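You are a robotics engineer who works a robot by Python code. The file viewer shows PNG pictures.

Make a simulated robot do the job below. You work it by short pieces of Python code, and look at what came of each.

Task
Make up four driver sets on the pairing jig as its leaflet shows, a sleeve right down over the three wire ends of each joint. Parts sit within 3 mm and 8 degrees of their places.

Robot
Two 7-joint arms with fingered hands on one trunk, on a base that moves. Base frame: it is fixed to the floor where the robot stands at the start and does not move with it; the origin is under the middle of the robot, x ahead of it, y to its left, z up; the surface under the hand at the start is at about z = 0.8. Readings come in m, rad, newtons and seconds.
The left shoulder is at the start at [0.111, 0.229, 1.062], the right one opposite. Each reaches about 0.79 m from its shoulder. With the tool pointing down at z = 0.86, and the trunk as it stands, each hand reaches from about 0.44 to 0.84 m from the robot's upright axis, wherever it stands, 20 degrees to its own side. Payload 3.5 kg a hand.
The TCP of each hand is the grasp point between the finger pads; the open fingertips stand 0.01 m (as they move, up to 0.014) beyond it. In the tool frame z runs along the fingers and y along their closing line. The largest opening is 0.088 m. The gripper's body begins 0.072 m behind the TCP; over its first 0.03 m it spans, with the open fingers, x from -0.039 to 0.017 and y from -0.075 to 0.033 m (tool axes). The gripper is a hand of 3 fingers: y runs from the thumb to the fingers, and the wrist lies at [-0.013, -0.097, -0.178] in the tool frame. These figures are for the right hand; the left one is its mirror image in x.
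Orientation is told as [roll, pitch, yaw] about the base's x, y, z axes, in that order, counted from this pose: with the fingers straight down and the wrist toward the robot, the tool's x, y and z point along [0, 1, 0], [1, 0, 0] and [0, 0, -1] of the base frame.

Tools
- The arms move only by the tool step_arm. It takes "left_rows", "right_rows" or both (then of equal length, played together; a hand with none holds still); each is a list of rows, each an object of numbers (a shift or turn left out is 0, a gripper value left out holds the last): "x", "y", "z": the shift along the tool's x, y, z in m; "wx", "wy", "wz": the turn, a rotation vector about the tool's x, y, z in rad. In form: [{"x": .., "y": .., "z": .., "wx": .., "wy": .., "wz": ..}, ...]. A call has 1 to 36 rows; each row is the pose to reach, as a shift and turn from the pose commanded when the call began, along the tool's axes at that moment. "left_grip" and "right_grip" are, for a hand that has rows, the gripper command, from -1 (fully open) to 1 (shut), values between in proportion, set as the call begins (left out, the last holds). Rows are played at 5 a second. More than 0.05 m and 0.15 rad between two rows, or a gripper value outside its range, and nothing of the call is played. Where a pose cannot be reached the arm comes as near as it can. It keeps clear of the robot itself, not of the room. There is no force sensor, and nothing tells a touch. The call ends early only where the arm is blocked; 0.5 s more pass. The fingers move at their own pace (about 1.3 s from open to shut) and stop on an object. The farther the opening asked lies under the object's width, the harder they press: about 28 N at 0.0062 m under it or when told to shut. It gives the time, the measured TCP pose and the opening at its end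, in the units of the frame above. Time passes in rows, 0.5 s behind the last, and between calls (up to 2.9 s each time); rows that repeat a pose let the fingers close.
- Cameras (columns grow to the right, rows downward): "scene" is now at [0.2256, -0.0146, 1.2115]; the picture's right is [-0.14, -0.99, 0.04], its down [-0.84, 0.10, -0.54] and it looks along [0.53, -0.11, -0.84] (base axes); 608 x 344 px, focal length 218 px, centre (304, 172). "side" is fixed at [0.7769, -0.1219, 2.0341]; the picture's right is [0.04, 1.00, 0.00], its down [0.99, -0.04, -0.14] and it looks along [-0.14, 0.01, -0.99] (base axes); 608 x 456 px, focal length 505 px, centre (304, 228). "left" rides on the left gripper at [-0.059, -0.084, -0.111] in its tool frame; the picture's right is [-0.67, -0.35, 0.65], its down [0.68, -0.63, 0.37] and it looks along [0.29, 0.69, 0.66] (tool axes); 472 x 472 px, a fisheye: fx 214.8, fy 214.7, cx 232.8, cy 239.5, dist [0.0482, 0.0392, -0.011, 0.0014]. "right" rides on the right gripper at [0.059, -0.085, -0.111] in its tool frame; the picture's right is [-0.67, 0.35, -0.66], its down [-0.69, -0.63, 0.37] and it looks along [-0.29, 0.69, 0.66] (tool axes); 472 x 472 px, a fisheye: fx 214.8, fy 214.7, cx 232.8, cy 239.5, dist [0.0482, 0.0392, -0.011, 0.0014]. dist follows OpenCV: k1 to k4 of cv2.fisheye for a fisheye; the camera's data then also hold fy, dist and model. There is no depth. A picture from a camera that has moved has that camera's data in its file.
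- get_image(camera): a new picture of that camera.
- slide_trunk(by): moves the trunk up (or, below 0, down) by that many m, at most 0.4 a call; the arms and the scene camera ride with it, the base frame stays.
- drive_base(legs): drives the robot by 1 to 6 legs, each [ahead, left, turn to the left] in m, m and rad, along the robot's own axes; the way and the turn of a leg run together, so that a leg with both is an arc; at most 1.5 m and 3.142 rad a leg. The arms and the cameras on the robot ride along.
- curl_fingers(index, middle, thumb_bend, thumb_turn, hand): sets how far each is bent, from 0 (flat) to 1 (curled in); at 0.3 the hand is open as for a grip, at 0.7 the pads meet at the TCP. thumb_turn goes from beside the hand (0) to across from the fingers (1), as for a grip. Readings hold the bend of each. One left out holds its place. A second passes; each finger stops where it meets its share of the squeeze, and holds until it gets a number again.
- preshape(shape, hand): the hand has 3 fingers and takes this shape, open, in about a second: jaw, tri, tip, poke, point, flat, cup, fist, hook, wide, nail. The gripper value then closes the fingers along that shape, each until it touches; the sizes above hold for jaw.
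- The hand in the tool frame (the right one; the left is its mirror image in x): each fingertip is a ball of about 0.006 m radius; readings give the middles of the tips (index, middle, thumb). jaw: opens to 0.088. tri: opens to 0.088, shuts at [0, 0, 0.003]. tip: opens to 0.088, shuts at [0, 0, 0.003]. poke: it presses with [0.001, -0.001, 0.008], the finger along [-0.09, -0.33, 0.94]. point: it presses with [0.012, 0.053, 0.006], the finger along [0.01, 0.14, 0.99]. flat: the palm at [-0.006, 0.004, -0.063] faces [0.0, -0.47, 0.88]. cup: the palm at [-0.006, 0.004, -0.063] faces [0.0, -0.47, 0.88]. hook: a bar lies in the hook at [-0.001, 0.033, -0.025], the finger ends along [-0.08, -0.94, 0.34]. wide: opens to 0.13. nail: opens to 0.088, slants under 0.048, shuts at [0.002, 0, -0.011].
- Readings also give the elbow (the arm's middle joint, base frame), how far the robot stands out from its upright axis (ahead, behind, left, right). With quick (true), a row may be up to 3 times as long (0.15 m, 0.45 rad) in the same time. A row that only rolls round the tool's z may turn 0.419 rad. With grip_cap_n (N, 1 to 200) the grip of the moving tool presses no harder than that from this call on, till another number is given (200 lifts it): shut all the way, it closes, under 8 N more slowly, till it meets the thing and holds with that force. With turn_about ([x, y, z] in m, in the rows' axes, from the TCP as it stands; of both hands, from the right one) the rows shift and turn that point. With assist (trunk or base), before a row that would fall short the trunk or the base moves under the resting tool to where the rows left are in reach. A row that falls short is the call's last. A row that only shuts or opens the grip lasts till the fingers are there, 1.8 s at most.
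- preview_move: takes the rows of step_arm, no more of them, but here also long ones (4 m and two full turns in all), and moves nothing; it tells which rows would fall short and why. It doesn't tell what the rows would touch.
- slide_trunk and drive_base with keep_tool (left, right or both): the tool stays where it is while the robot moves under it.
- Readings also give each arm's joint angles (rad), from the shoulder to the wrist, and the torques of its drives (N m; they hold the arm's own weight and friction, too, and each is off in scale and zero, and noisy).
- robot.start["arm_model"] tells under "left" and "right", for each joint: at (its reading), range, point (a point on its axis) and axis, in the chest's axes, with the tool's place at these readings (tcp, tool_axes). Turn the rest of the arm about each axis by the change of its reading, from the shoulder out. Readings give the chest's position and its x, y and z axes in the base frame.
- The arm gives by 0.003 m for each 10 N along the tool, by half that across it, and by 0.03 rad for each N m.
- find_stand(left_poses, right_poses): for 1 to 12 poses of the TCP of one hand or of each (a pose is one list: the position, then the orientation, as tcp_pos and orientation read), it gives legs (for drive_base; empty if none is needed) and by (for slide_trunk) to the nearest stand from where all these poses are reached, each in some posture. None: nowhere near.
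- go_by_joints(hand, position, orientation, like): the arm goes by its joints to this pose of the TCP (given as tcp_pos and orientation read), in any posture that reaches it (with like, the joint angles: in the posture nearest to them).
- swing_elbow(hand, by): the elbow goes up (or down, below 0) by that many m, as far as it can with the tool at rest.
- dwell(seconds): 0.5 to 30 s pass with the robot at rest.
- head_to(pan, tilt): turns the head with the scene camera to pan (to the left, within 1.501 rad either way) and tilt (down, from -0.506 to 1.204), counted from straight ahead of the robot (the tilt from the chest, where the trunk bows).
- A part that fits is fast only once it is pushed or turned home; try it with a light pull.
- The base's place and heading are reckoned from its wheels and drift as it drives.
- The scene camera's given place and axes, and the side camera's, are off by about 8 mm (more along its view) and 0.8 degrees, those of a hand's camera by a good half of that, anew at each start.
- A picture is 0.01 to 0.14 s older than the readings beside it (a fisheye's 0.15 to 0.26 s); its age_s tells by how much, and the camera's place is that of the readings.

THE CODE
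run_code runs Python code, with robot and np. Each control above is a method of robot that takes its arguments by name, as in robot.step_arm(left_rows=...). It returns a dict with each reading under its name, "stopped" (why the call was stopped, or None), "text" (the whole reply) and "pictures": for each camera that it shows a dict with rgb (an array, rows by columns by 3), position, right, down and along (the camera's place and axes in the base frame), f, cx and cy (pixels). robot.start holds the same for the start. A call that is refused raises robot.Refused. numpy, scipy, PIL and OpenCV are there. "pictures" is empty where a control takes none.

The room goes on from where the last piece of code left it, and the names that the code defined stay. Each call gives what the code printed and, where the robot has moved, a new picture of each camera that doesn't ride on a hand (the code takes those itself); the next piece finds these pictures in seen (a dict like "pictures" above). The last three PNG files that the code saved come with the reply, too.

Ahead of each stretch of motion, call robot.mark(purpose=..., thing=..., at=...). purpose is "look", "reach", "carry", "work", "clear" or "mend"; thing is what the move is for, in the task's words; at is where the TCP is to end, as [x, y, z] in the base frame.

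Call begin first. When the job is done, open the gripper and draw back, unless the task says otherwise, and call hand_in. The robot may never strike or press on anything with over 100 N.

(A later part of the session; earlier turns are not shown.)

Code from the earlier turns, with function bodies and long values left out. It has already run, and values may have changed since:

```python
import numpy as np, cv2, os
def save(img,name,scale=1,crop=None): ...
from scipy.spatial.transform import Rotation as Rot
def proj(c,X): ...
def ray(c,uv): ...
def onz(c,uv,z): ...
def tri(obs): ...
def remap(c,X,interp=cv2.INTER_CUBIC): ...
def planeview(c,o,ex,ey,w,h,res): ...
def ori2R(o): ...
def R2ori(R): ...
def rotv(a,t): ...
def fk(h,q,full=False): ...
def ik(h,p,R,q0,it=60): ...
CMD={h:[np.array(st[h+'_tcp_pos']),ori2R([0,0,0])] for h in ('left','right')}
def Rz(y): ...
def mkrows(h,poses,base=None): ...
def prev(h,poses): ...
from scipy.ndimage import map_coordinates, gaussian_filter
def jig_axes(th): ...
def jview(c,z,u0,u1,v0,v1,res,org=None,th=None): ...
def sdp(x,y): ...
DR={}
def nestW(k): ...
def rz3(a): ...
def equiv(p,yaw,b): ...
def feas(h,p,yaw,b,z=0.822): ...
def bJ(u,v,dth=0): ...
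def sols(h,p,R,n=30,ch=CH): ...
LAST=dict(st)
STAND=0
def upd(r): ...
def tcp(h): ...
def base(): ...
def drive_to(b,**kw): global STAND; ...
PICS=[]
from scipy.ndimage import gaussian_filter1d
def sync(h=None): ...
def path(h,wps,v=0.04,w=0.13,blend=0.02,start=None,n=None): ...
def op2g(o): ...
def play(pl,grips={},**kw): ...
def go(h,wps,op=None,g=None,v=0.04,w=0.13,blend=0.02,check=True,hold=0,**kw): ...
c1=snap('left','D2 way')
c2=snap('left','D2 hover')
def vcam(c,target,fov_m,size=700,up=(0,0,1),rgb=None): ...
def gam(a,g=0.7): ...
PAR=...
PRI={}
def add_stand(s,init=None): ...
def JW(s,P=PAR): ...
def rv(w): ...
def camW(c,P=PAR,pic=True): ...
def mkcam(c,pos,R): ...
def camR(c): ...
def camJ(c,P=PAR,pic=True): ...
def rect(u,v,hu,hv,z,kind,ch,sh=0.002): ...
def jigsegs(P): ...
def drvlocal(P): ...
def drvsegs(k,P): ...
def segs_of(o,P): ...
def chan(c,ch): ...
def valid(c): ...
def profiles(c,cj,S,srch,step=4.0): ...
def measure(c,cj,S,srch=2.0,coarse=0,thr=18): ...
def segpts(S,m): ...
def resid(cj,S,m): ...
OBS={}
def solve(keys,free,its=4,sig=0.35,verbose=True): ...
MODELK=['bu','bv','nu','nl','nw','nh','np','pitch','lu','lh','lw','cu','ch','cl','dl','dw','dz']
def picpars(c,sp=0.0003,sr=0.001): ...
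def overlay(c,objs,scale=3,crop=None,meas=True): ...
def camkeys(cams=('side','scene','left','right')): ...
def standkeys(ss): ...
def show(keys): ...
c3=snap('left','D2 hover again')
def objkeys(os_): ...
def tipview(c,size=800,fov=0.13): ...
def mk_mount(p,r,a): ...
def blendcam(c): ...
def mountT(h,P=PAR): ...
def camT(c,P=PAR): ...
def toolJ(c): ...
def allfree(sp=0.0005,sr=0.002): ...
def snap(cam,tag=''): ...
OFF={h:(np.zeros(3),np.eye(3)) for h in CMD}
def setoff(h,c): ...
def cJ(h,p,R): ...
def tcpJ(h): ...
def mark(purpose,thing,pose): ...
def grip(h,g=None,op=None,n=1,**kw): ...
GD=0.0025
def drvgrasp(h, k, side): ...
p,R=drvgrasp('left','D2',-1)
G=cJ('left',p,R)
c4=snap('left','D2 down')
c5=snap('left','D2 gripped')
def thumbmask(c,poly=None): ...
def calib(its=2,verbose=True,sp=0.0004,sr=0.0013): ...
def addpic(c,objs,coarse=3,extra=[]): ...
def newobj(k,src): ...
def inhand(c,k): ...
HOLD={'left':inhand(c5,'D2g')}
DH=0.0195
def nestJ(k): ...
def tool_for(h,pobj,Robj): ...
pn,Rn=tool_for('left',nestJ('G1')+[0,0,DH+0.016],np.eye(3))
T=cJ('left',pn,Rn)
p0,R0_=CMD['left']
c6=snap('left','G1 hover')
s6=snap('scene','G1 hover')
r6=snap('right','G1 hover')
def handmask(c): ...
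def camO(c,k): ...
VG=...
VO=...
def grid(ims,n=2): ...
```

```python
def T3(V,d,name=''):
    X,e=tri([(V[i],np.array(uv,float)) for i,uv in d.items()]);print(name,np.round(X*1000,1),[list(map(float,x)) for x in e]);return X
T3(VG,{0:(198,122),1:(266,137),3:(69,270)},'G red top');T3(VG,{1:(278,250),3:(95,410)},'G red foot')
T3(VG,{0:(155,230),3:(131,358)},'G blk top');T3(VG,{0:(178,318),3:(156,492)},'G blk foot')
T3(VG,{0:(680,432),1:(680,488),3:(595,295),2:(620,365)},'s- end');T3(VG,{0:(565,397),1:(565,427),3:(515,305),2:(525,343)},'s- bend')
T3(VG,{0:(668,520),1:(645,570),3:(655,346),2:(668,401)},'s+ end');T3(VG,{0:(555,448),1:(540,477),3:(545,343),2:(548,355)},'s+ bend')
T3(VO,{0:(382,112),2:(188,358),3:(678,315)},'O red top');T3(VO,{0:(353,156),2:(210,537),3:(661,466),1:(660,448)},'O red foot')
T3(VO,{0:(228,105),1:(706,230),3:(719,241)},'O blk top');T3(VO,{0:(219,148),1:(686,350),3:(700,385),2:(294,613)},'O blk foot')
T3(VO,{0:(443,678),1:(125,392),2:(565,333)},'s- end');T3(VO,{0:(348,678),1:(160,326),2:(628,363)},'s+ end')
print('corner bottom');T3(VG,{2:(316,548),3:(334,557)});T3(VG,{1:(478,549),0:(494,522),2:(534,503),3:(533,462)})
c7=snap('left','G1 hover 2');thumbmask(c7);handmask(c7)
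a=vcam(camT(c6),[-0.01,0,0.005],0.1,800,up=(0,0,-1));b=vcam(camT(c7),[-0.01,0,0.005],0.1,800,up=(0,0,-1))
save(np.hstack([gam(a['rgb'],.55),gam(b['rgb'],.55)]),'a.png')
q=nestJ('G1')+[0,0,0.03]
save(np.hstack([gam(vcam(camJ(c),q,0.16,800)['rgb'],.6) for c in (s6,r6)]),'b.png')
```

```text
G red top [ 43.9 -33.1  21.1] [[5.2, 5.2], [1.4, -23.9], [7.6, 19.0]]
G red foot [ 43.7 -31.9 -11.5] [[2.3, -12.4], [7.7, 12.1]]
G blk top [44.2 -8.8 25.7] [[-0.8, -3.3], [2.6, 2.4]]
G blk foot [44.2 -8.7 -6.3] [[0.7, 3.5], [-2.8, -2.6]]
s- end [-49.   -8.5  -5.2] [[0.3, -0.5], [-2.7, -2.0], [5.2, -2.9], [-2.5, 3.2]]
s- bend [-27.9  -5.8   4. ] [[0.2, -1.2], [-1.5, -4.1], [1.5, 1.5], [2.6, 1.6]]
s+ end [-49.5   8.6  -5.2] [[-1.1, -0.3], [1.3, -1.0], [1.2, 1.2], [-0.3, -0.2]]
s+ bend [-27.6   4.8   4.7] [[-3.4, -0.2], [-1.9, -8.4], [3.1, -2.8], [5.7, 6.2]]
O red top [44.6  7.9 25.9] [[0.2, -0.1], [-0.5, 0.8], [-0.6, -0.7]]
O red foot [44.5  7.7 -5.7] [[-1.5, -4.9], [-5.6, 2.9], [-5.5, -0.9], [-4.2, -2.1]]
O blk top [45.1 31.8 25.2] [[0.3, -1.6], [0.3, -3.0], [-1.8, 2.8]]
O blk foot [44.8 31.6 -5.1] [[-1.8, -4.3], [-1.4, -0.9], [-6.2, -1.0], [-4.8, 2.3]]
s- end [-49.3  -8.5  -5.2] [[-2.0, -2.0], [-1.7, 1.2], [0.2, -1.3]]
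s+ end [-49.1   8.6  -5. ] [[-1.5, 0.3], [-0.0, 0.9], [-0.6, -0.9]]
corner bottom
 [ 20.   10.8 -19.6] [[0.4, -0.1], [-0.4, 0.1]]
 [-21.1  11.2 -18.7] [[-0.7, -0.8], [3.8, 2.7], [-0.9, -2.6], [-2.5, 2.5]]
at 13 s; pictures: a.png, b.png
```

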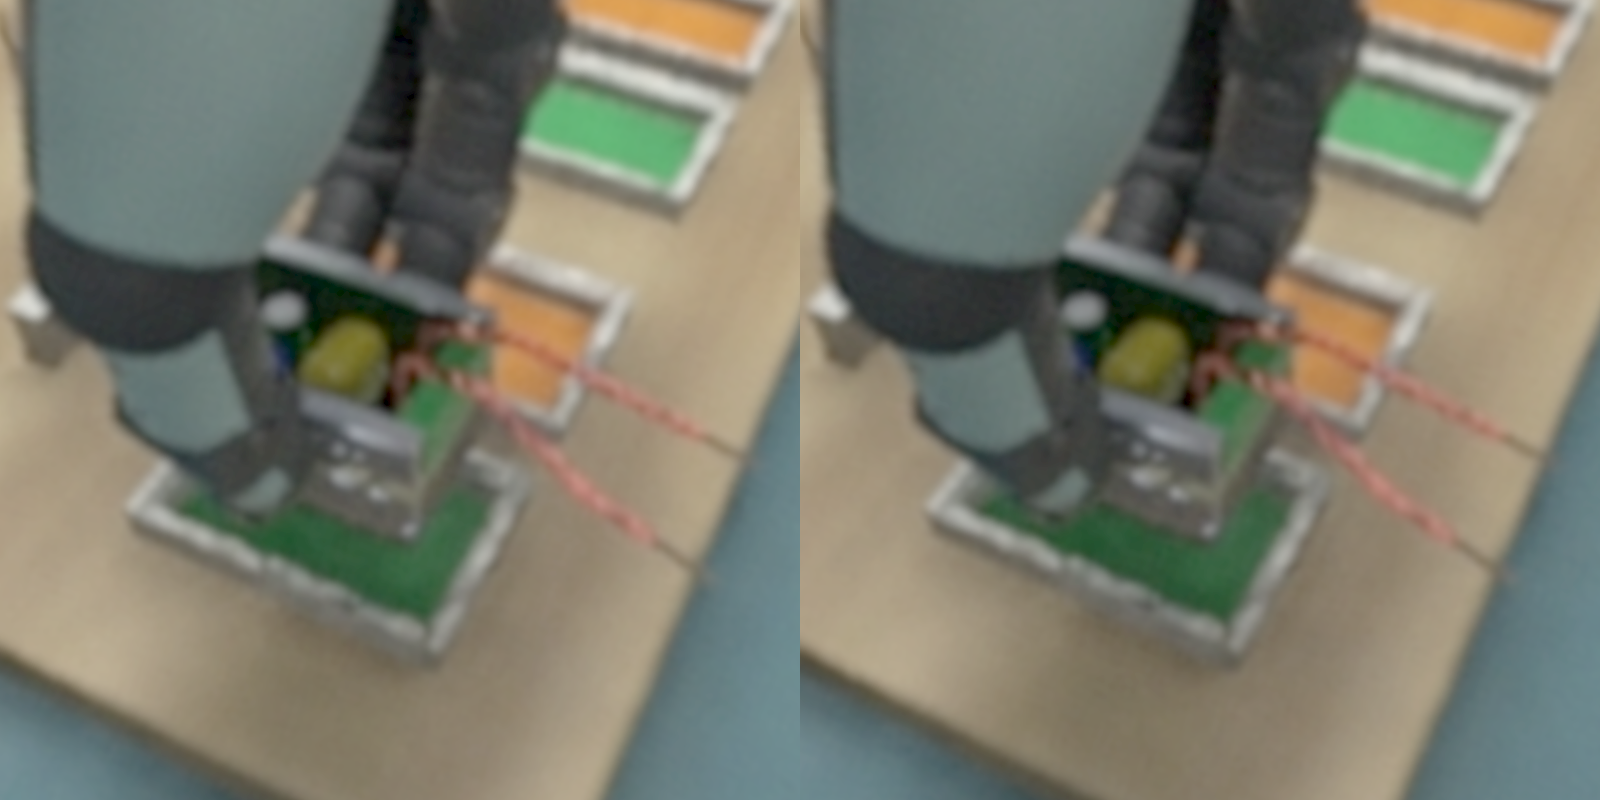

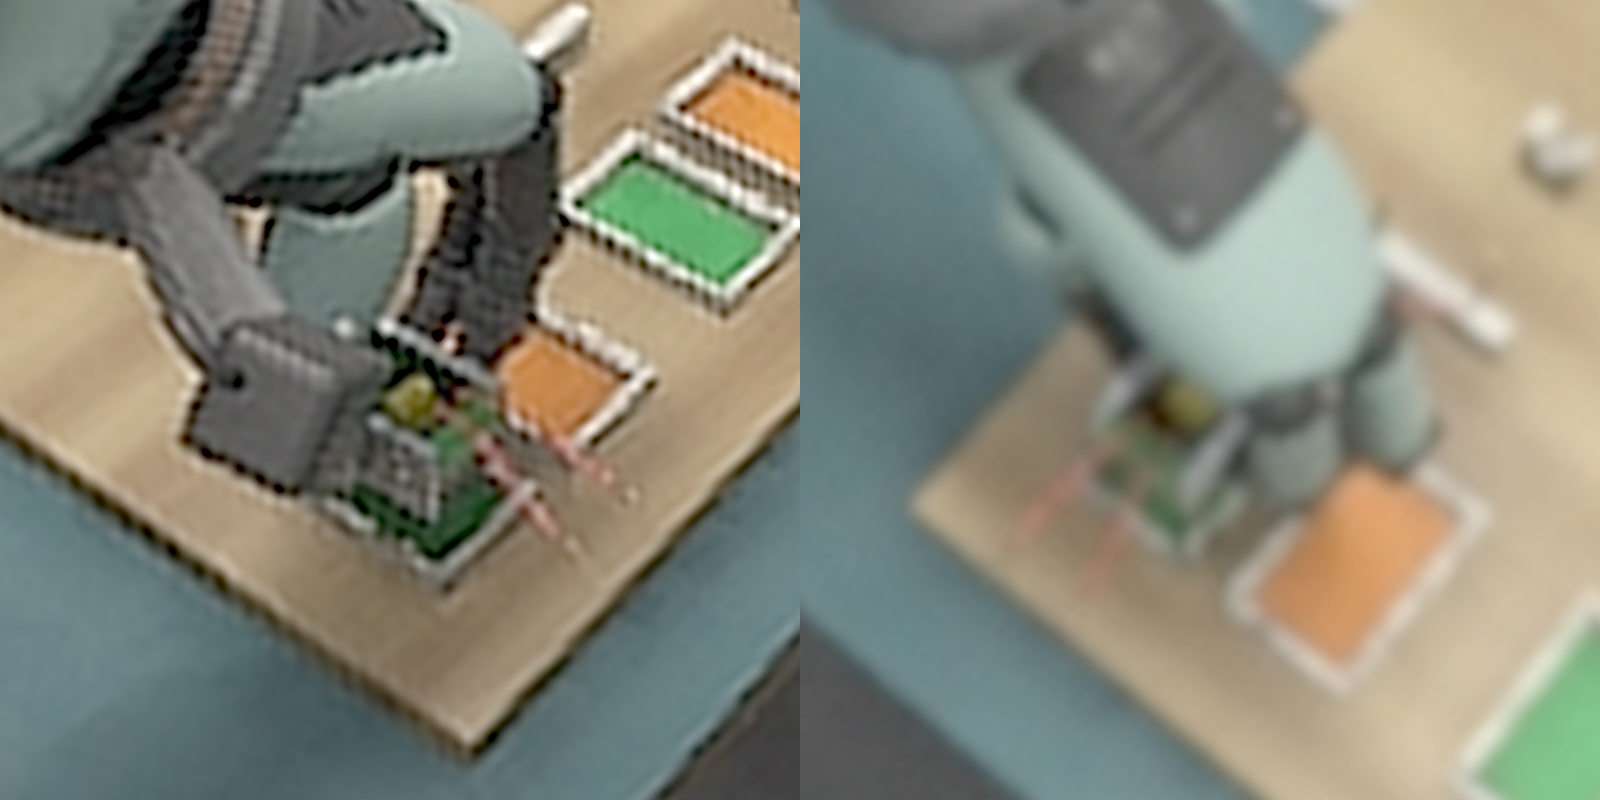

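```python
_chan=chan
def chan(c,ch):
    if ch==4:
        if ('_ch',4) not in c: a=c['rgb'].astype(np.float32);c['_ch',4]=(a[...,0]-a[...,1])*1.5
        return c['_ch',4]
    return _chan(c,ch)
for k,v in dict(wby=0.0053,wbz=0.0043,wmy=0.0068,wmz=0.0005,wex=-0.0492,wey=0.00855,wez=-0.0052).items():
    PAR[k]=v;PRI[k]=(v,0.002);MODELK.append(k)
_drvlocal=drvlocal
def drvlocal(P):
    S=_drvlocal(P)
    for s in(1,-1):
        b=np.array([-0.029,s*P['wby'],P['wbz']]);m=np.array([-0.038,s*P['wmy'],P['wmz']]);e=np.array([P['wex'],s*P['wey'],P['wez']])
        S+=[(b,m,'w',4),(m,m+(e-m)*0.85,'w',4),(e+[0,.0001,0],e-[0,.0001,0],'e',4)]
    return S
import re
src_prof='''
def profiles(c,cj,S,srch,step=4.0):
    idx=[];ts=[];U=[];N=[];RS=[]
    xs=np.arange(-srch-4,srch+4.01,0.25)
    for i,(a,b,kd,ch) in enumerate(S):
        L=np.linalg.norm(np.diff(proj(cj,a+(b-a)*np.linspace(0,1,6)[:,None]),axis=0),axis=1).sum()
        n=int(min(40,max(1,round(L/step))));t=(np.arange(n)+.5)/n
        X=a+(b-a)*t[:,None];d=(b-a)/np.linalg.norm(b-a)
        front=((X-cj['position'])@cj['along'])>0.02
        uv=proj(cj,X);tg=proj(cj,X+d*1e-4)-uv;tg/=np.linalg.norm(tg,axis=1,keepdims=True)+1e-12
        nn=np.stack([tg[:,1],-tg[:,0]],1)
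        if L<=1.5 and kd=='e' and i>0:   # end mark: search along the line that it ends
            j=i-1
            while j>0 and S[j][2]=='e': j-=1
            d0=S[j][1]-S[j][0];d0/=np.linalg.norm(d0);q=proj(cj,X+d0*1e-4)-uv;q/=np.linalg.norm(q,axis=1,keepdims=True)
            nn=q*np.sign(((S[j][0]+S[j][1])/2-a)@d0);tg=np.stack([-nn[:,1],nn[:,0]],1)
        ok=front&(uv[:,0]>0)&(uv[:,1]>0)&(uv[:,0]<c['rgb'].shape[1]-1)&(uv[:,1]<c['rgb'].shape[0]-1)
        ok[ok]=valid(c)[uv[ok,1].astype(int),uv[ok,0].astype(int)]>0
        if not ok.any():continue
        uv,tg,nn,t=uv[ok],tg[ok],nn[ok],t[ok];ws=[-1.5,-.5,.5,1.5] if L>3 else [-.3,.3]
        pr=0
        for o in ws:
            q=uv[:,None]+xs[None,:,None]*nn[:,None]+o*tg[:,None]-0.5
            pr=pr+map_coordinates(chan(c,ch),[q[...,1],q[...,0]],order=1,mode='nearest')/len(ws)
        if kd=='e': rs=gaussian_filter1d(pr,3,axis=1,order=1,mode='nearest')*4*2.5
        else:
            wd={'r':0.003,'w':0.002,'k':0.002,'K':0.006}[kd]
            sg=max(3.5,4*0.35*wd*cj['f']/np.linalg.norm((a+b)/2-cj['position']))
            rs=-gaussian_filter1d(pr,sg,axis=1,order=2,mode='nearest')*sg**2*3*(1 if kd in 'rw' else -1)
        idx+=[i]*len(t);ts+=list(t);U+=list(uv);N+=list(nn);RS+=list(rs[:,16:-16])
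    return np.array(idx),np.array(ts),np.array(U),np.array(N),np.array(RS),xs[16:-16]
'''
exec(src_prof)
def remeasure(sr=1.3):
    for (pid,o) in list(OBS): c=PICS[pid];OBS[pid,o]=measure(c,camJ(c),segs_of(o,PAR),sr,0)
for i in range(3): remeasure(1.8-0.25*i);calib(2,i==2,0.0007,0.002)
def xf(S,t,R): return [(R@a+t,R@b+t,kd,ch) for a,b,kd,ch in S]
def fit6(views,S0,t0,R0_,st=(0.001,)*3,sr=(0.03,0.06,0.03),rounds=((4,3),(0,3),(0,2),(0,1.3),(0,1.2)),thr=12,tp=None,Rp=None):
    """views: list of (picture,camera in the wanted frame); prior sigmas in the object's axes"""
    tp=t0 if tp is None else tp;Rp=R0_ if Rp is None else Rp
    x=np.r_[Rp.T@(t0-tp),Rot.from_matrix(Rp.T@R0_).as_rotvec()];sg=np.r_[st,sr]
    pose=lambda x:(tp+Rp@x[:3],Rp@rv(x[3:]))
    for co,srch in rounds:
        M=[measure(c,cj,xf(S0,*pose(x)),srch,co,thr) for c,cj in views]
        def rr(x):
            S=xf(S0,*pose(x));return np.concatenate([resid(cj,S,m) for (c,cj),m in zip(views,M) if m is not None])
        for it in range(4):
            r=rr(x);Jm=np.array([(rr(x+1e-5*e)-r)/1e-5 for e in np.eye(6)]).T
            sc=max(0.3,1.2*np.median(np.abs(r)));w=1/(1+(r/sc/1.5)**2)/0.3**2*0.5
            H=Jm.T@(Jm*w[:,None])+np.diag(1/sg**2);x=x-np.linalg.solve(H,Jm.T@(w*r)+x/sg**2)
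    print('fit6 n',len(r),'med',round(float(np.median(np.abs(r))),2),'dx',np.round(x*1000,2),'sig',np.round(np.sqrt(np.diag(np.linalg.inv(H)))*1000,2))
    return pose(x)
def drawsegs(v,S,col=(255,0,255),g=.6):
    im=np.ascontiguousarray(gam(v['rgb'],g)) if g else v['rgb']
    for a,b,kd,ch in S:
        X=np.array([a,b])
        if ((X-v['position'])@v['along']).min()<0.02:continue
        uv=proj(v,X)-.5
        if np.abs(uv).max()>2e4: continue
        cv2.line(im,tuple(np.round(uv[0]*16).astype(int)),tuple(np.round(uv[1]*16).astype(int)),col,1,cv2.LINE_AA,4)
        if np.linalg.norm(a-b)<0.0006: cv2.circle(im,tuple(np.round(uv[0]).astype(int)),3,col,1)
    return im
def boxsegs():
    c=[np.array([x*0.021,y*0.012,-0.0195]) for x,y in[(1,1),(1,-1),(-1,-1),(-1,1)]];return [(c[i],c[(i+1)%4],'x',0) for i in range(4)]
H0=inhand(c5,'D2g');print(H0[0],Rot.from_matrix(H0[1]).as_euler('xyz'))
a5=fit6([(c5,camT(c5))],drvlocal(PAR),*H0)
a7=fit6([(c7,camT(c7))],drvlocal(PAR),*H0)
save(np.hstack([drawsegs(vcam(camT(c),[-0.012,0,0.005],0.1,800,up=(0,0,-1)),xf(drvlocal(PAR)+boxsegs(),*a)) for c,a in((c5,a5),(c7,a7))]),'a.png')
```

```text
bu=164.94(0.16) bv=209.72(0.13) nu=-115.06(0.16) nl=23.17(0.08) nw=14.53(0.06) nh=6.39(0.16) np=21.02(0.06) pitch=100.00(0.02) lu=35.37(0.12) lh=11.75(0.08) lw=33.41(0.14) cu=-59.04(0.31) ch=12.21(0.62) cl=17.00(3.00) dl=21.27(0.09) dw=10.94(0.05) dz=8.01(0.33) wby=5.11(0.14) wbz=3.26(0.21) wmy=7.34(0.11) wmz=-1.44(0.19) wex=-48.93(0.17) wey=8.67(0.15) wez=-5.16(0.26) zJ=811.47(2.28)
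scene0=8.82(0.93) scene1=-0.06(1.47) scene2=19.74(2.01) scene3=1.44(1.46) scene4=2.37(2.21) scene5=0.77(3.03)
left0=-0.85(1.56) left1=4.00(1.04) left2=-5.71(1.57) left3=5.14(2.35) left4=-5.72(1.51) left5=-0.68(2.33)
right0=2.29(1.71) right1=-3.81(1.28) right2=6.15(1.73) right3=9.70(2.56) right4=-1.66(2.04) right5=1.39(2.57)
s1_0=602.23(1.11) s1_1=-186.57(1.00) s1_2=218.18(3.38)
[ 0.0026 -0.0024 -0.0035] [ 3.1384  0.0058 -0.0165]
fit6 n 31 med 0.07 dx [ 0.05 -0.15 -0.18  3.51  0.6  -0.63] sig [ 0.2   0.54  0.66 11.58 14.15 10.53]
fit6 n 27 med 0.14 dx [ 0.03 -1.24  0.52 16.09 15.55  5.49] sig [ 0.22  0.6   0.7  12.81 15.1  12.23]
at 13 s; pictures: a.png
```

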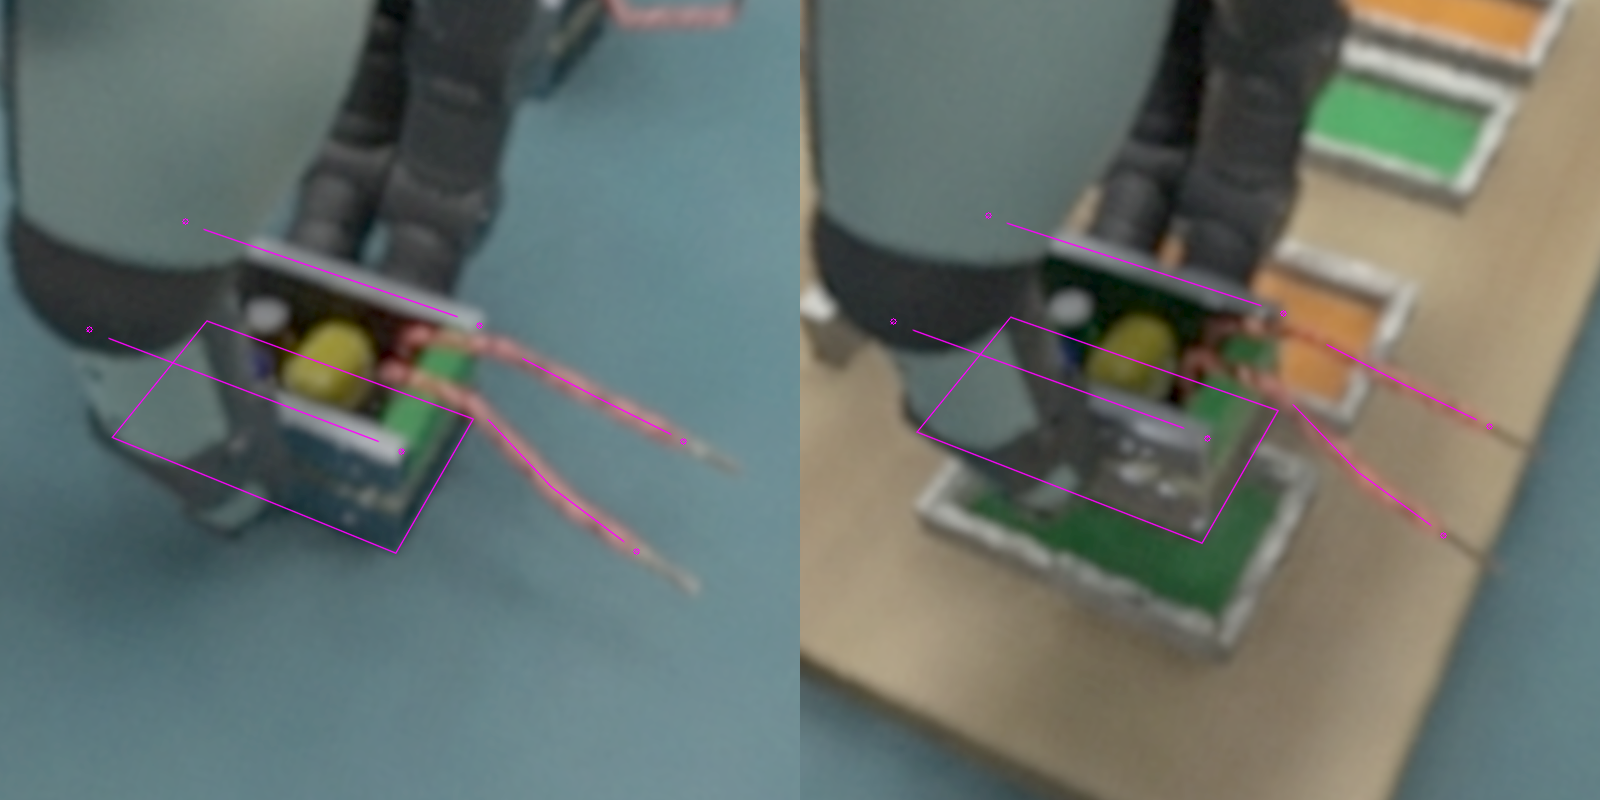

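```python
def camIn(c,t,R):
    cj=camJ(c);return mkcam(c,R.T@(cj['position']-t),R.T@cj['_RR'])
addpic(c7,['jig'],3)
tl=toolJ(c7)
a=fit6([(c7,camT(c7)),(s6,camIn(s6,*tl)),(r6,camIn(r6,*tl))],drvlocal(PAR),*a7,tp=H0[0],Rp=H0[1],rounds=((0,2),(0,1.5),(0,1.2)))
HOLD['left']=a
def objJ(h,c):
    p,R=toolJ(c);t,Rr=HOLD[h];return p+R@t,R@Rr
def report(h,c,k):
    p,R=objJ(h,c);b=p+R@[0,0,-DH];print('driver bottom rel. nest mm',np.round((b-nestJ(k))*1000,2),'rpy deg',np.round(Rot.from_matrix(R).as_euler('xyz',degrees=True),2))
report('left',c7,'G1');setoff('left',c7)
T=cJ('left',*tool_for('left',nestJ('G1')+[0,0,DH+0.0085],np.eye(3)))
go('left',[T],v=0.004)
c8=snap('left','G1 low');thumbmask(c8);handmask(c8);addpic(c8,['jig'],3);report('left',c8,'G1');setoff('left',c8)
def nestsegs(k):
    n=nestJ(k);return rect(n[0],n[1],0.0215,0.013,0.0005,'x',0,0)
def placeview(h,c,k):
    v=vcam(camJ(c),nestJ(k)+[-0.01,0,0.015],0.1,800)
    im=drawsegs(v,xf(drvlocal(PAR)+boxsegs(),*objJ(h,c)));return drawsegs(dict(v,rgb=im),jigsegs(PAR),(255,255,0),0)
save(np.hstack([placeview('left',c7,'G1'),placeview('left',c8,'G1')]),'a.png')
```

```text
15 G1 hover 2 {'jig': (237, 0.12)} [ 0.08  0.09  3.35 -1.77 -2.03 -1.44]
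fit6 n 48 med 0.16 dx [-0.15 -1.02  0.71 14.   17.57  4.14] sig [ 0.17  0.29  0.36 11.82 11.25  8.8 ]
driver bottom rel. nest mm [ 2.36  0.19 20.42] rpy deg [0.64 1.33 0.37]
offset mm [ 0.3  0.7 -4.2] mrad [ 2.6 -1.1 -3.1]
left t 14.0 tcp [ 0.4509 -0.0455  0.8335] ori [ 0.01  -0.009 -1.374] err mm [-0.1  0.2  2.4] rot mrad [-1.  3.  2.] open 0.0193
16 G1 low {'jig': (222, 0.13)} [ 1.12 -0.76  0.34  0.57  1.63 -1.26]
driver bottom rel. nest mm [ 0.   -0.39  6.58] rpy deg [ 0.15  0.24 -0.13]
offset mm [ 0.1  1.1 -2.3] mrad [ 0.9 -5.6 -0.8]
at 14 s; pictures: scene, side, a.png
```

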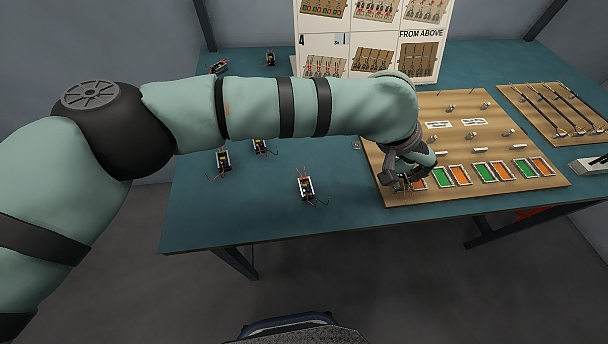

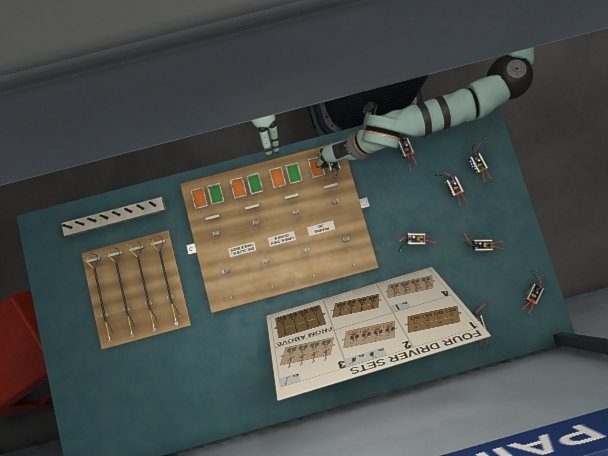

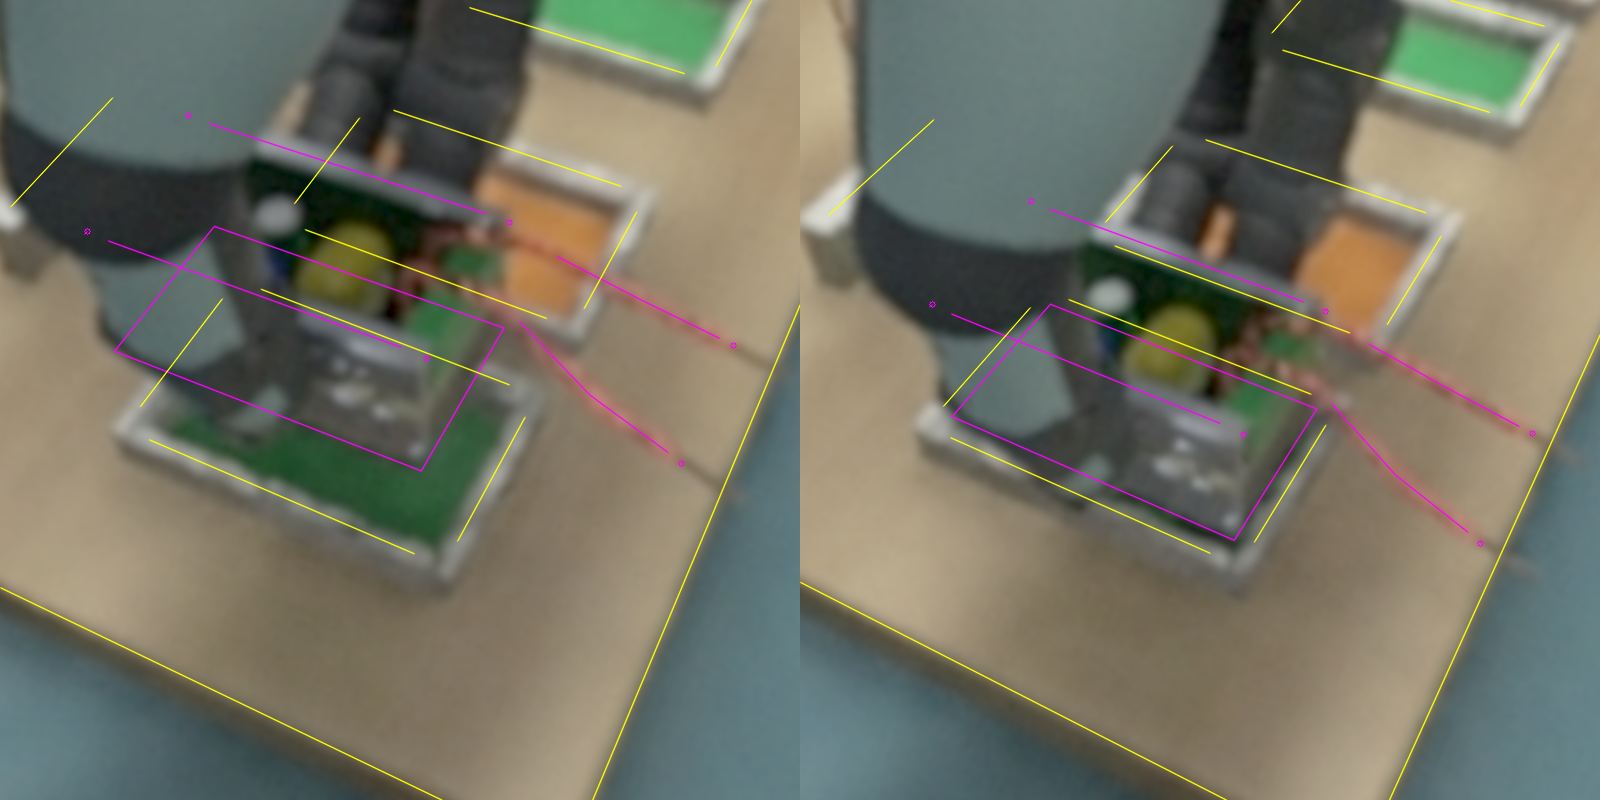

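```python
T=cJ('left',*tool_for('left',nestJ('G1')+[0,0,DH-0.0003],np.eye(3)))
go('left',[T],v=0.003)
c9=snap('left','G1 in');thumbmask(c9);handmask(c9);addpic(c9,['jig'],3);report('left',c9,'G1')
a=fit6([(c9,camT(c9))],drvlocal(PAR),*HOLD['left'],st=(0.0007,)*3,rounds=((2,2),(0,1.5),(0,1.2)));HOLD['left']=a;report('left',c9,'G1')
print(LAST['left_fingertips'])
s9=snap('scene','G1 in');addpic(s9,['jig'],2)
save(np.hstack([placeview('left',c9,'G1'),placeview('left',s9,'G1') if 0 else gam(vcam(camJ(s9),nestJ('G1')+[0,0,0.02],0.14,800)['rgb'])]),'a.png')
```

```text
left t 15.0 tcp [ 0.4505 -0.0457  0.8275] ori [ 0.018 -0.016 -1.374] err mm [-0.4 -0.4  3.3] rot mrad [-5. -1.  0.] open 0.0193
17 G1 in {'jig': (220, 0.13)} [ 0.7   0.05  0.5   0.64  3.84 -0.14]
driver bottom rel. nest mm [0.27 0.14 0.78] rpy deg [-0.36 -0.11 -0.1 ]
fit6 n 31 med 0.14 dx [ 0.11 -0.12 -0.08  5.02 11.11 -9.37] sig [ 0.18  0.42  0.48 11.16 13.24 10.52]
driver bottom rel. nest mm [0.16 0.12 0.7 ] rpy deg [-0.07  0.52 -0.63]
[[-0.004, 0.0144, 0.0029], [0.01, 0.0149, 0.0025], [0.0011, -0.0185, 0.0017]]
18 G1 in {'jig': (233, 0.08)} [ 0.17 -0.37 -0.12  0.08  0.24 -0.07]
at 15 s; pictures: scene, side, a.png
```

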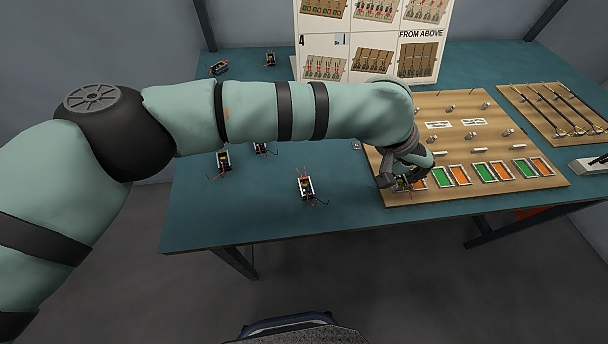

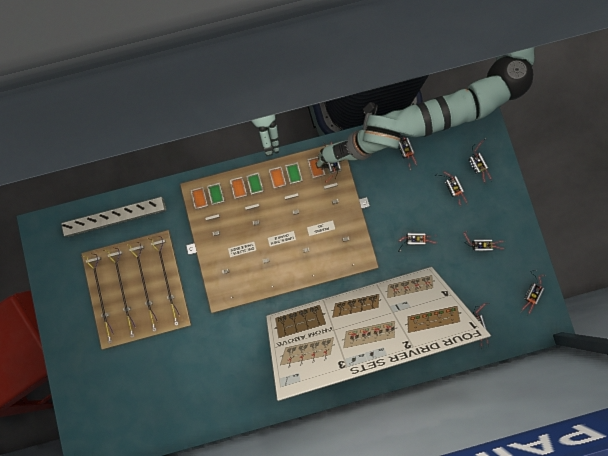

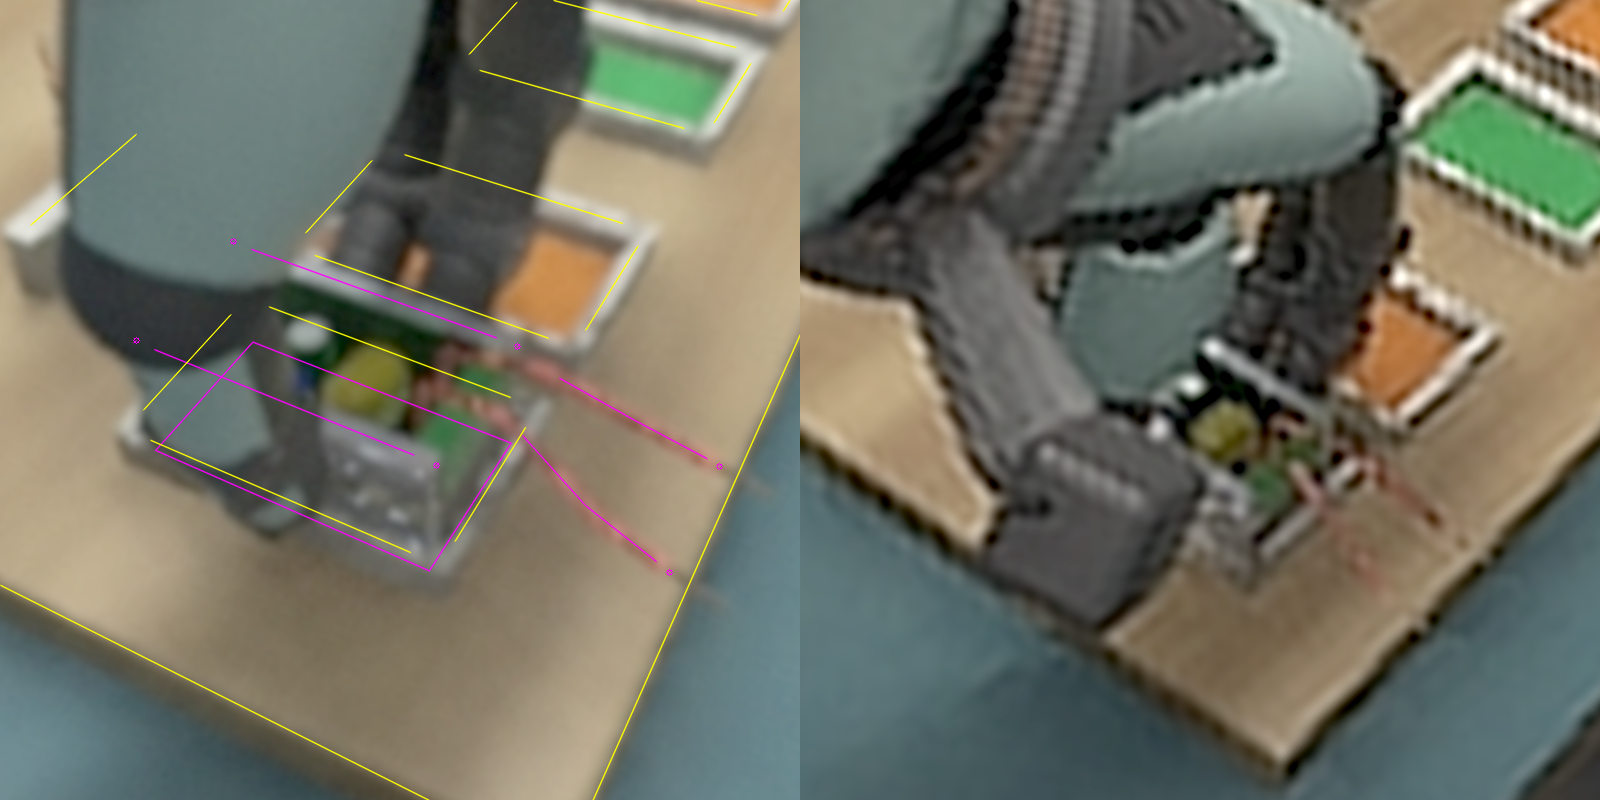

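```python
mark('work','green driver',CMD['left'][0]-[0,0,0.0015])
go('left',[(CMD['left'][0]-[0,0,0.0015],CMD['left'][1])],check=False)
c10=snap('left','G1 pressed');thumbmask(c10);handmask(c10);addpic(c10,['jig'],2)
HOLD['left']=fit6([(c10,camT(c10))],drvlocal(PAR),*HOLD['left'],st=(0.0007,)*3,rounds=((2,2),(0,1.5),(0,1.2)));report('left',c10,'G1')
mark('clear','green driver',CMD['left'][0]+[0,0,0.06])
p0,R0_=CMD['left']
play({'left':[(p0+[0,0,0.001],R0_)]*2+path('left',[(p0+[0,0,0.06],R0_)],v=0.02)},{'left':op2g(0.036)})
c11=snap('left','G1 done');thumbmask(c11);handmask(c11);addpic(c11,['jig'],3)
s11=snap('scene','G1 done');addpic(s11,['jig'],2);r11=snap('right','G1 done');addpic(r11,['jig'],2)
def seat(k,pics):
    t,R=fit6([(c,camJ(c)) for c in pics],drvlocal(PAR),nestJ(k)+[0,0,DH+0.0005],np.eye(3),st=(0.003,)*3,sr=(0.06,)*3,rounds=((2,2),(0,1.5),(0,1.2)))
    print(k,'top centre rel. nest mm',np.round((t-nestJ(k))*1000,2),'rpy deg',np.round(Rot.from_matrix(R).as_euler('xyz',degrees=True),2));return t,R
a=seat('G1',[c11,s11,r11])
save(np.hstack([drawsegs(vcam(camJ(c),nestJ('G1')+[0.01,0,0.015],0.14,800),xf(drvlocal(PAR),*a)) for c in (c11,s11)]),'a.png')
```

```text
left t 15.4 tcp [ 0.4507 -0.0459  0.8272] ori [ 0.018 -0.019 -1.374] err mm [-0.2 -0.6  4.5] rot mrad [-8. -2.  0.] open 0.0197
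19 G1 pressed {'jig': (214, 0.14)} [ 0.37  0.04  0.14 -0.75  2.74  0.65]
fit6 n 31 med 0.12 dx [ 0.23 -0.02 -0.03  6.95  0.11  3.66] sig [ 0.18  0.42  0.48 11.2  13.1  10.4 ]
driver bottom rel. nest mm [ 0.37 -0.16  0.16] rpy deg [ 0.11  0.48 -0.41]
left t 17.1 tcp [ 0.4509 -0.0437  0.8836] ori [ 0.018 -0.015 -1.374] err mm [0.  1.6 0.9] rot mrad [-4. -1.  0.] open 0.034
20 G1 done {'jig': (248, 0.1)} [ 0.89 -1.41 -3.07  0.43  2.78 -2.15]
21 G1 done {'jig': (239, 0.07)} [ 0.17 -0.2  -0.08  0.12  0.04 -0.43]
22 G1 done {'jig': (263, 0.08)} [ 0.36 -0.34 -0.56 -0.45 -0.43 -0.73]
fit6 n 62 med 0.1 dx [  0.43   0.06  -0.03  -6.16  14.45 -10.08] sig [ 0.2   0.2   0.36 14.85 14.56  7.46]
G1 top centre rel. nest mm [ 0.43  0.06 19.97] rpy deg [-0.36  0.83 -0.58]
at 17 s; pictures: scene, side, a.png
```

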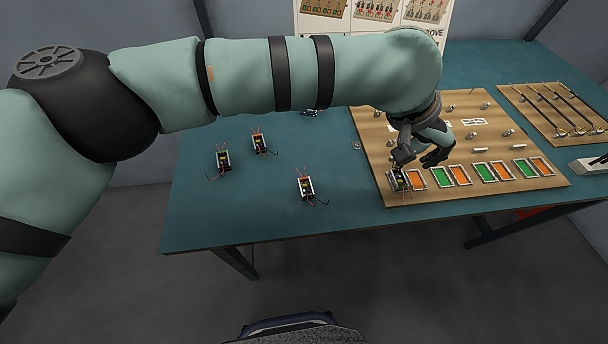

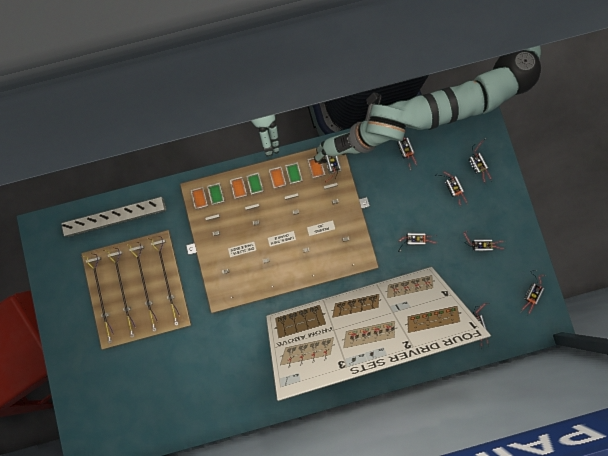

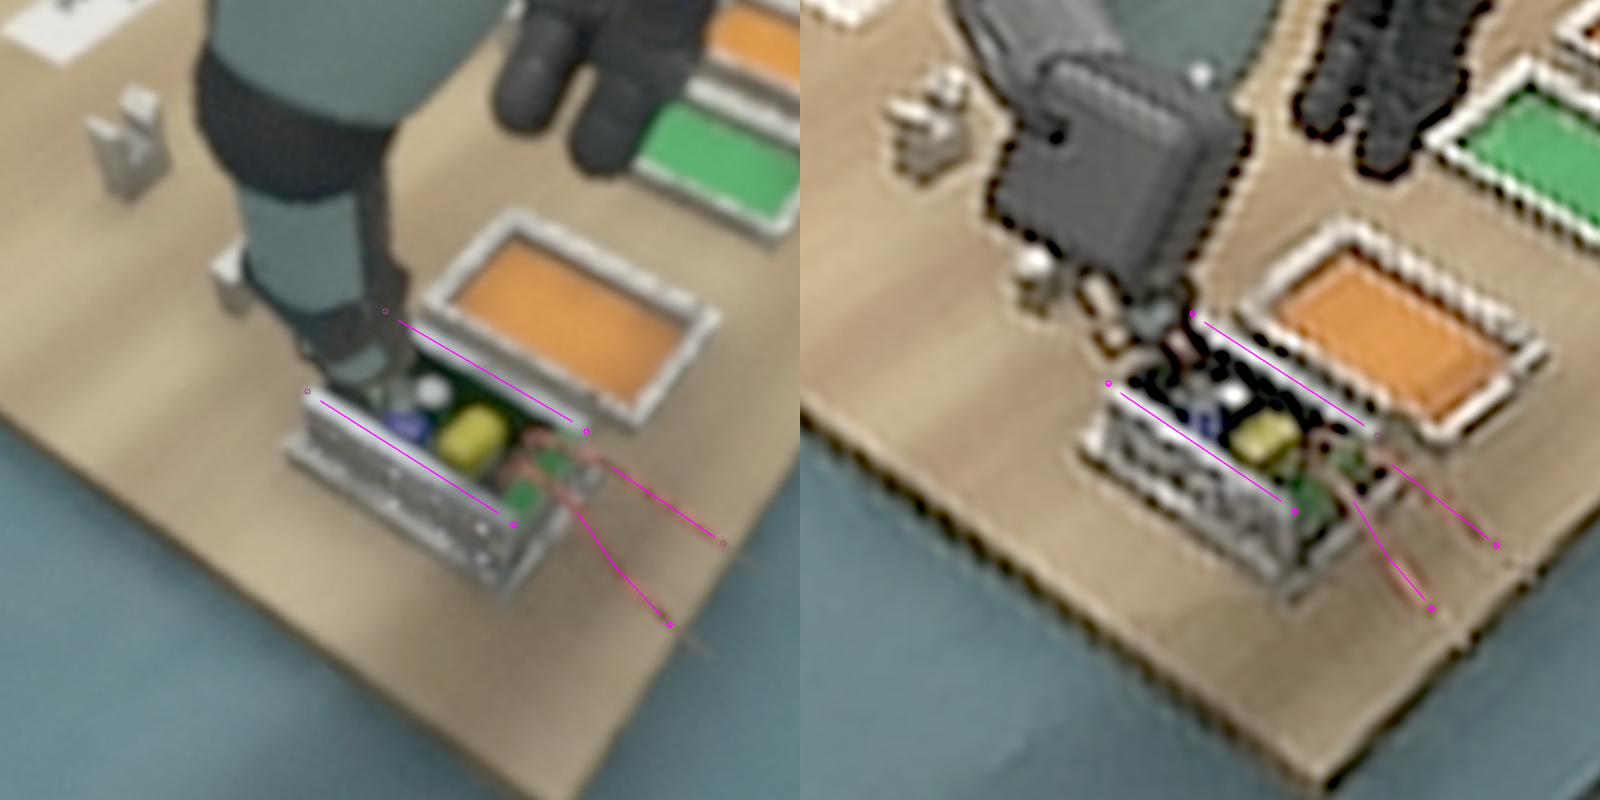

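```python
DH=0.020
for i in (7,8,9,10,12,15,16,20): PICS[i]['lag']=True
_picpars=picpars
def picpars(c,sp=0.0006,sr=0.0018):
    return _picpars(c,*((0.003,0.004) if c.get('lag') else (sp,sr)))
for k in list(OBS):
    if k[0]==15: del OBS[k]
calib(3,True,0.0006,0.0018)
for c in PICS:
    if c['cam']=='left': print(c['id'],c['tag'],np.round([PAR[k]*1000 for k in picpars(c)],2))
_path=path
def path(h,wps,v=0.04,w=0.13,blend=0.02,start=None,n=None,settle=True):
    ps=_path(h,wps,v,w,blend,start,n)
    if settle:
        a=ps[-2] if len(ps)>1 else (start or CMD[h]);b=ps[-1];d=np.linalg.norm(a[0]-b[0])
        f=min(0.1,0.0002/max(d,1e-9))
        ps.insert(-1,(b[0]+(a[0]-b[0])*f,b[1]@rv(Rot.from_matrix(b[1].T@a[1]).as_rotvec()*f)))
    return ps
def nooff(h): OFF[h]=(np.zeros(3),np.eye(3))
nooff('left');nooff('right');sync('right')
p,R=drvgrasp('right','D6',1);print(p,R2ori(R))
G=cJ('right',p,R);Hv=cJ('right',p+[0,0,0.045],R)
HOLD['right']=(np.array([-0.001,-0.001,-GD]),R.T@rz3(PAR['D6_2']))
pl=path('left',[cJ('left',[-0.11,0.3,0.15],Rz(-np.pi/2)),cJ('left',[-0.09,0.78,0.2],Rz(-np.pi/2))],v=0.043,blend=0.06)
pr=path('right',[cJ('right',[0.08,0.42,0.14],R),Hv],v=0.035,blend=0.06)
pr=[tuple(CMD['right'])]*5+pr
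print(len(pl),len(pr))
n=max(len(pl),len(pr));pad=lambda v:list(v)+[v[-1]]*(n-len(v))
print(robot.preview_move(left_rows=mkrows('left',pad(pl)),right_rows=mkrows('right',pad(pr)))['text'])
for k in('G2','G3'):
    T=cJ('right',*tool_for('right',nestJ(k)+[0,0,DH],np.eye(3)))
    print(k,prev('right',[cJ('right',[0.08,0.42,0.14],R),Hv,G,Hv,(T[0]+[0,0,0.06],T[1]),T]))
```

```text
bu=164.84(0.14) bv=209.74(0.11) nu=-115.04(0.13) nl=23.16(0.06) nw=14.46(0.05) nh=6.36(0.11) np=21.04(0.05) pitch=100.00(0.02) lu=35.40(0.11) lh=11.87(0.07) lw=33.43(0.13) cu=-58.99(0.29) ch=12.15(0.51) cl=17.00(3.00) dl=21.24(0.09) dw=10.93(0.05) dz=7.76(0.33) wby=5.12(0.14) wbz=3.25(0.21) wmy=7.34(0.11) wmz=-1.45(0.19) wex=-48.89(0.16) wey=8.66(0.15) wez=-5.16(0.26) zJ=811.73(2.27)
scene0=8.87(0.73) scene1=-0.25(1.37) scene2=20.04(1.98) scene3=1.45(1.10) scene4=2.34(2.04) scene5=-0.05(2.91)
left0=-1.43(1.56) left1=4.48(0.93) left2=-5.54(1.54) left3=4.97(2.33) left4=-4.60(1.43) left5=-2.71(2.28)
right0=2.50(1.62) right1=-4.21(1.22) right2=6.54(1.69) right3=10.06(2.44) right4=-1.86(1.85) right5=0.64(2.46)
s1_0=602.57(1.05) s1_1=-186.23(0.97) s1_2=219.11(3.35)
2 start [-0.09  0.43  0.4  -0.88  0.14 -0.43]
5 standB [ 0.11  0.34 -0.02  0.7  -0.88  1.1 ]
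7 D2 way [ 0.92 -1.36 -1.66 -0.3   1.1  -0.51]
8 D2 hover [ 0.17 -0.08  0.31  1.62  0.07 -0.08]
9 D2 hover again [ 1.49 -0.25 -0.26  3.27  1.92 -0.49]
10 D2 down [-0.95 -0.71 -1.07  0.68 -0.12  0.22]
11 D2 gripped [-0.29 -0.65 -0.9   1.31 -0.21  0.21]
12 G1 hover [-0.22  0.14  4.15 -0.54 -2.29 -1.86]
15 G1 hover 2 [ 0.08  0.09  3.35 -1.77 -2.03 -1.44]
16 G1 low [ 0.69 -0.74  0.62  0.92  0.23 -1.49]
17 G1 in [ 0.13  0.04  0.42  0.36  1.34 -0.14]
19 G1 pressed [-0.12  0.05  0.24 -0.67  0.75  0.49]
20 G1 done [ 0.3  -1.44 -3.38 -0.21  0.06 -2.07]
[0.1796 0.4706 0.0053] [ 0.      0.     -0.2427]
17 26
left hand would fall short: row 14, 15, 16, 17, 18, 19, 20, 21, 22, 23, 24, 25, 26 (row 14: joint 5 at its end (1 is at the shoulder); short by 0.018 m and 0.0 rad; another posture of the arm reaches the last pose; with assist the robot looks for a place from which the rows are in reach)
left fingertips at the last pose, as now bent (base frame): [[0.345, 0.532, 1.009], [0.358, 0.535, 1.008], [0.34, 0.581, 1.008]]
right fingertips at the last pose, as now bent (base frame): [[0.723, 0.316, 0.861], [0.723, 0.302, 0.86], [0.623, 0.314, 0.862]]
G2 right hand would fall short: row 1, 2, 3, 4, 5 (row 1: the arm would meet the other arm; short by 0.26 m and 0.14 rad; another posture of the arm reaches the last pose; with assist the robot looks for a place from which the rows are in reach)
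right fingertips at the last pose, as now bent (base frame): [[0.456, -0.094, 0.828], [0.469, -0.09, 0.827], [0.482, -0.19, 0.83]]
G3 right hand would fall short: row 1, 2, 3, 4, 5 (row 1: the arm would meet the other arm; short by 0.26 m and 0.14 rad; another posture of the arm reaches the last pose; with assist the robot looks for a place from which the rows are in reach)
right fingertips at the last pose, as now bent (base frame): [[0.478, -0.192, 0.829], [0.491, -0.188, 0.827], [0.504, -0.287, 0.83]]
at 17 s; pictures: scene, side
```

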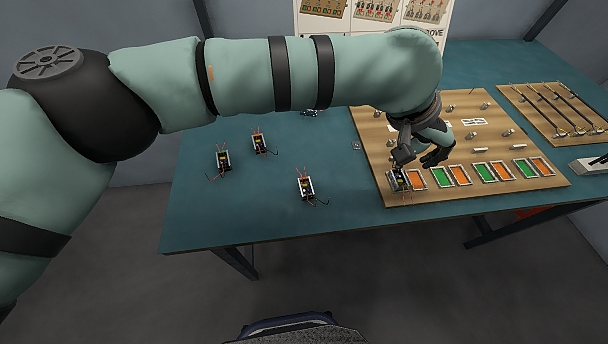

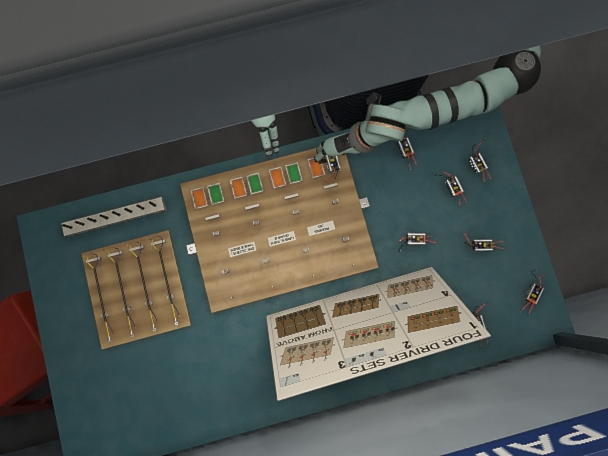

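```python
def prev2(pl):
    n=max(len(v) for v in pl.values());a={}
    for h,v in pl.items():
        v=list(v)+[v[-1]]*(n-len(v))
        if n>36: v=[v[i] for i in np.round(np.linspace(0,n-1,36)).astype(int)]
        a[h+'_rows']=mkrows(h,v)
    return robot.preview_move(**a)['text']
def go2(pl,grips={},**kw):
    t=prev2(pl)
    if 'fall short' in t: print('NOT MOVED:',t);return None
    return play(pl,grips,**kw)
pl=path('left',[cJ('left',[-0.11,0.3,0.15],Rz(-np.pi/2)),cJ('left',[-0.09,0.74,0.2],Rz(-1.1))],v=0.043,blend=0.06)
for k in('G2','G3'):
    T=cJ('right',*tool_for('right',nestJ(k)+[0,0,DH],np.eye(3)))
    print(k,prev2({'left':pl,'right':pr+[G,Hv,(T[0]+[0,0,0.06],T[1]),T]})[:200])
mark('reach','green driver',Hv)
r=go2({'left':pl,'right':pr},{'right':op2g(0.046)})
if r:
    c=snap('right','D6 hover');handmask(c);thumbmask(c,[(130,-200),(500,-200),(485,0),(470,150),(420,260),(335,340),(320,480),(345,540),(290,595),(175,500),(145,320)]);cA=c
    save(overlay(c,['jig']+list(DR),2.5),'a.png')
```

```text
G2 every row is in reach
left fingertips at the last pose, as now bent (base frame): [[0.364, 0.495, 1.009], [0.375, 0.504, 1.008], [0.338, 0.537, 1.009]]
right fingertips at the last pose, as now bent (
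G3 every row is in reach
left fingertips at the last pose, as now bent (base frame): [[0.364, 0.495, 1.009], [0.375, 0.504, 1.008], [0.338, 0.537, 1.009]]
right fingertips at the last pose, as now bent (
left t 24.1 tcp [0.3532 0.5184 1.0116] ori [-0.002 -0.003 -0.881] err mm [-0.7  1.9 -0.1] rot mrad [-4. -0. -0.] open 0.0341
right t 24.1 tcp [0.6764 0.3151 0.8604] ori [-0.003  0.003 -0.023] err mm [ 0.8  3.  -1.6] rot mrad [-3.  3.  1.] open 0.0457
at 24 s; pictures: scene, side, a.png
```

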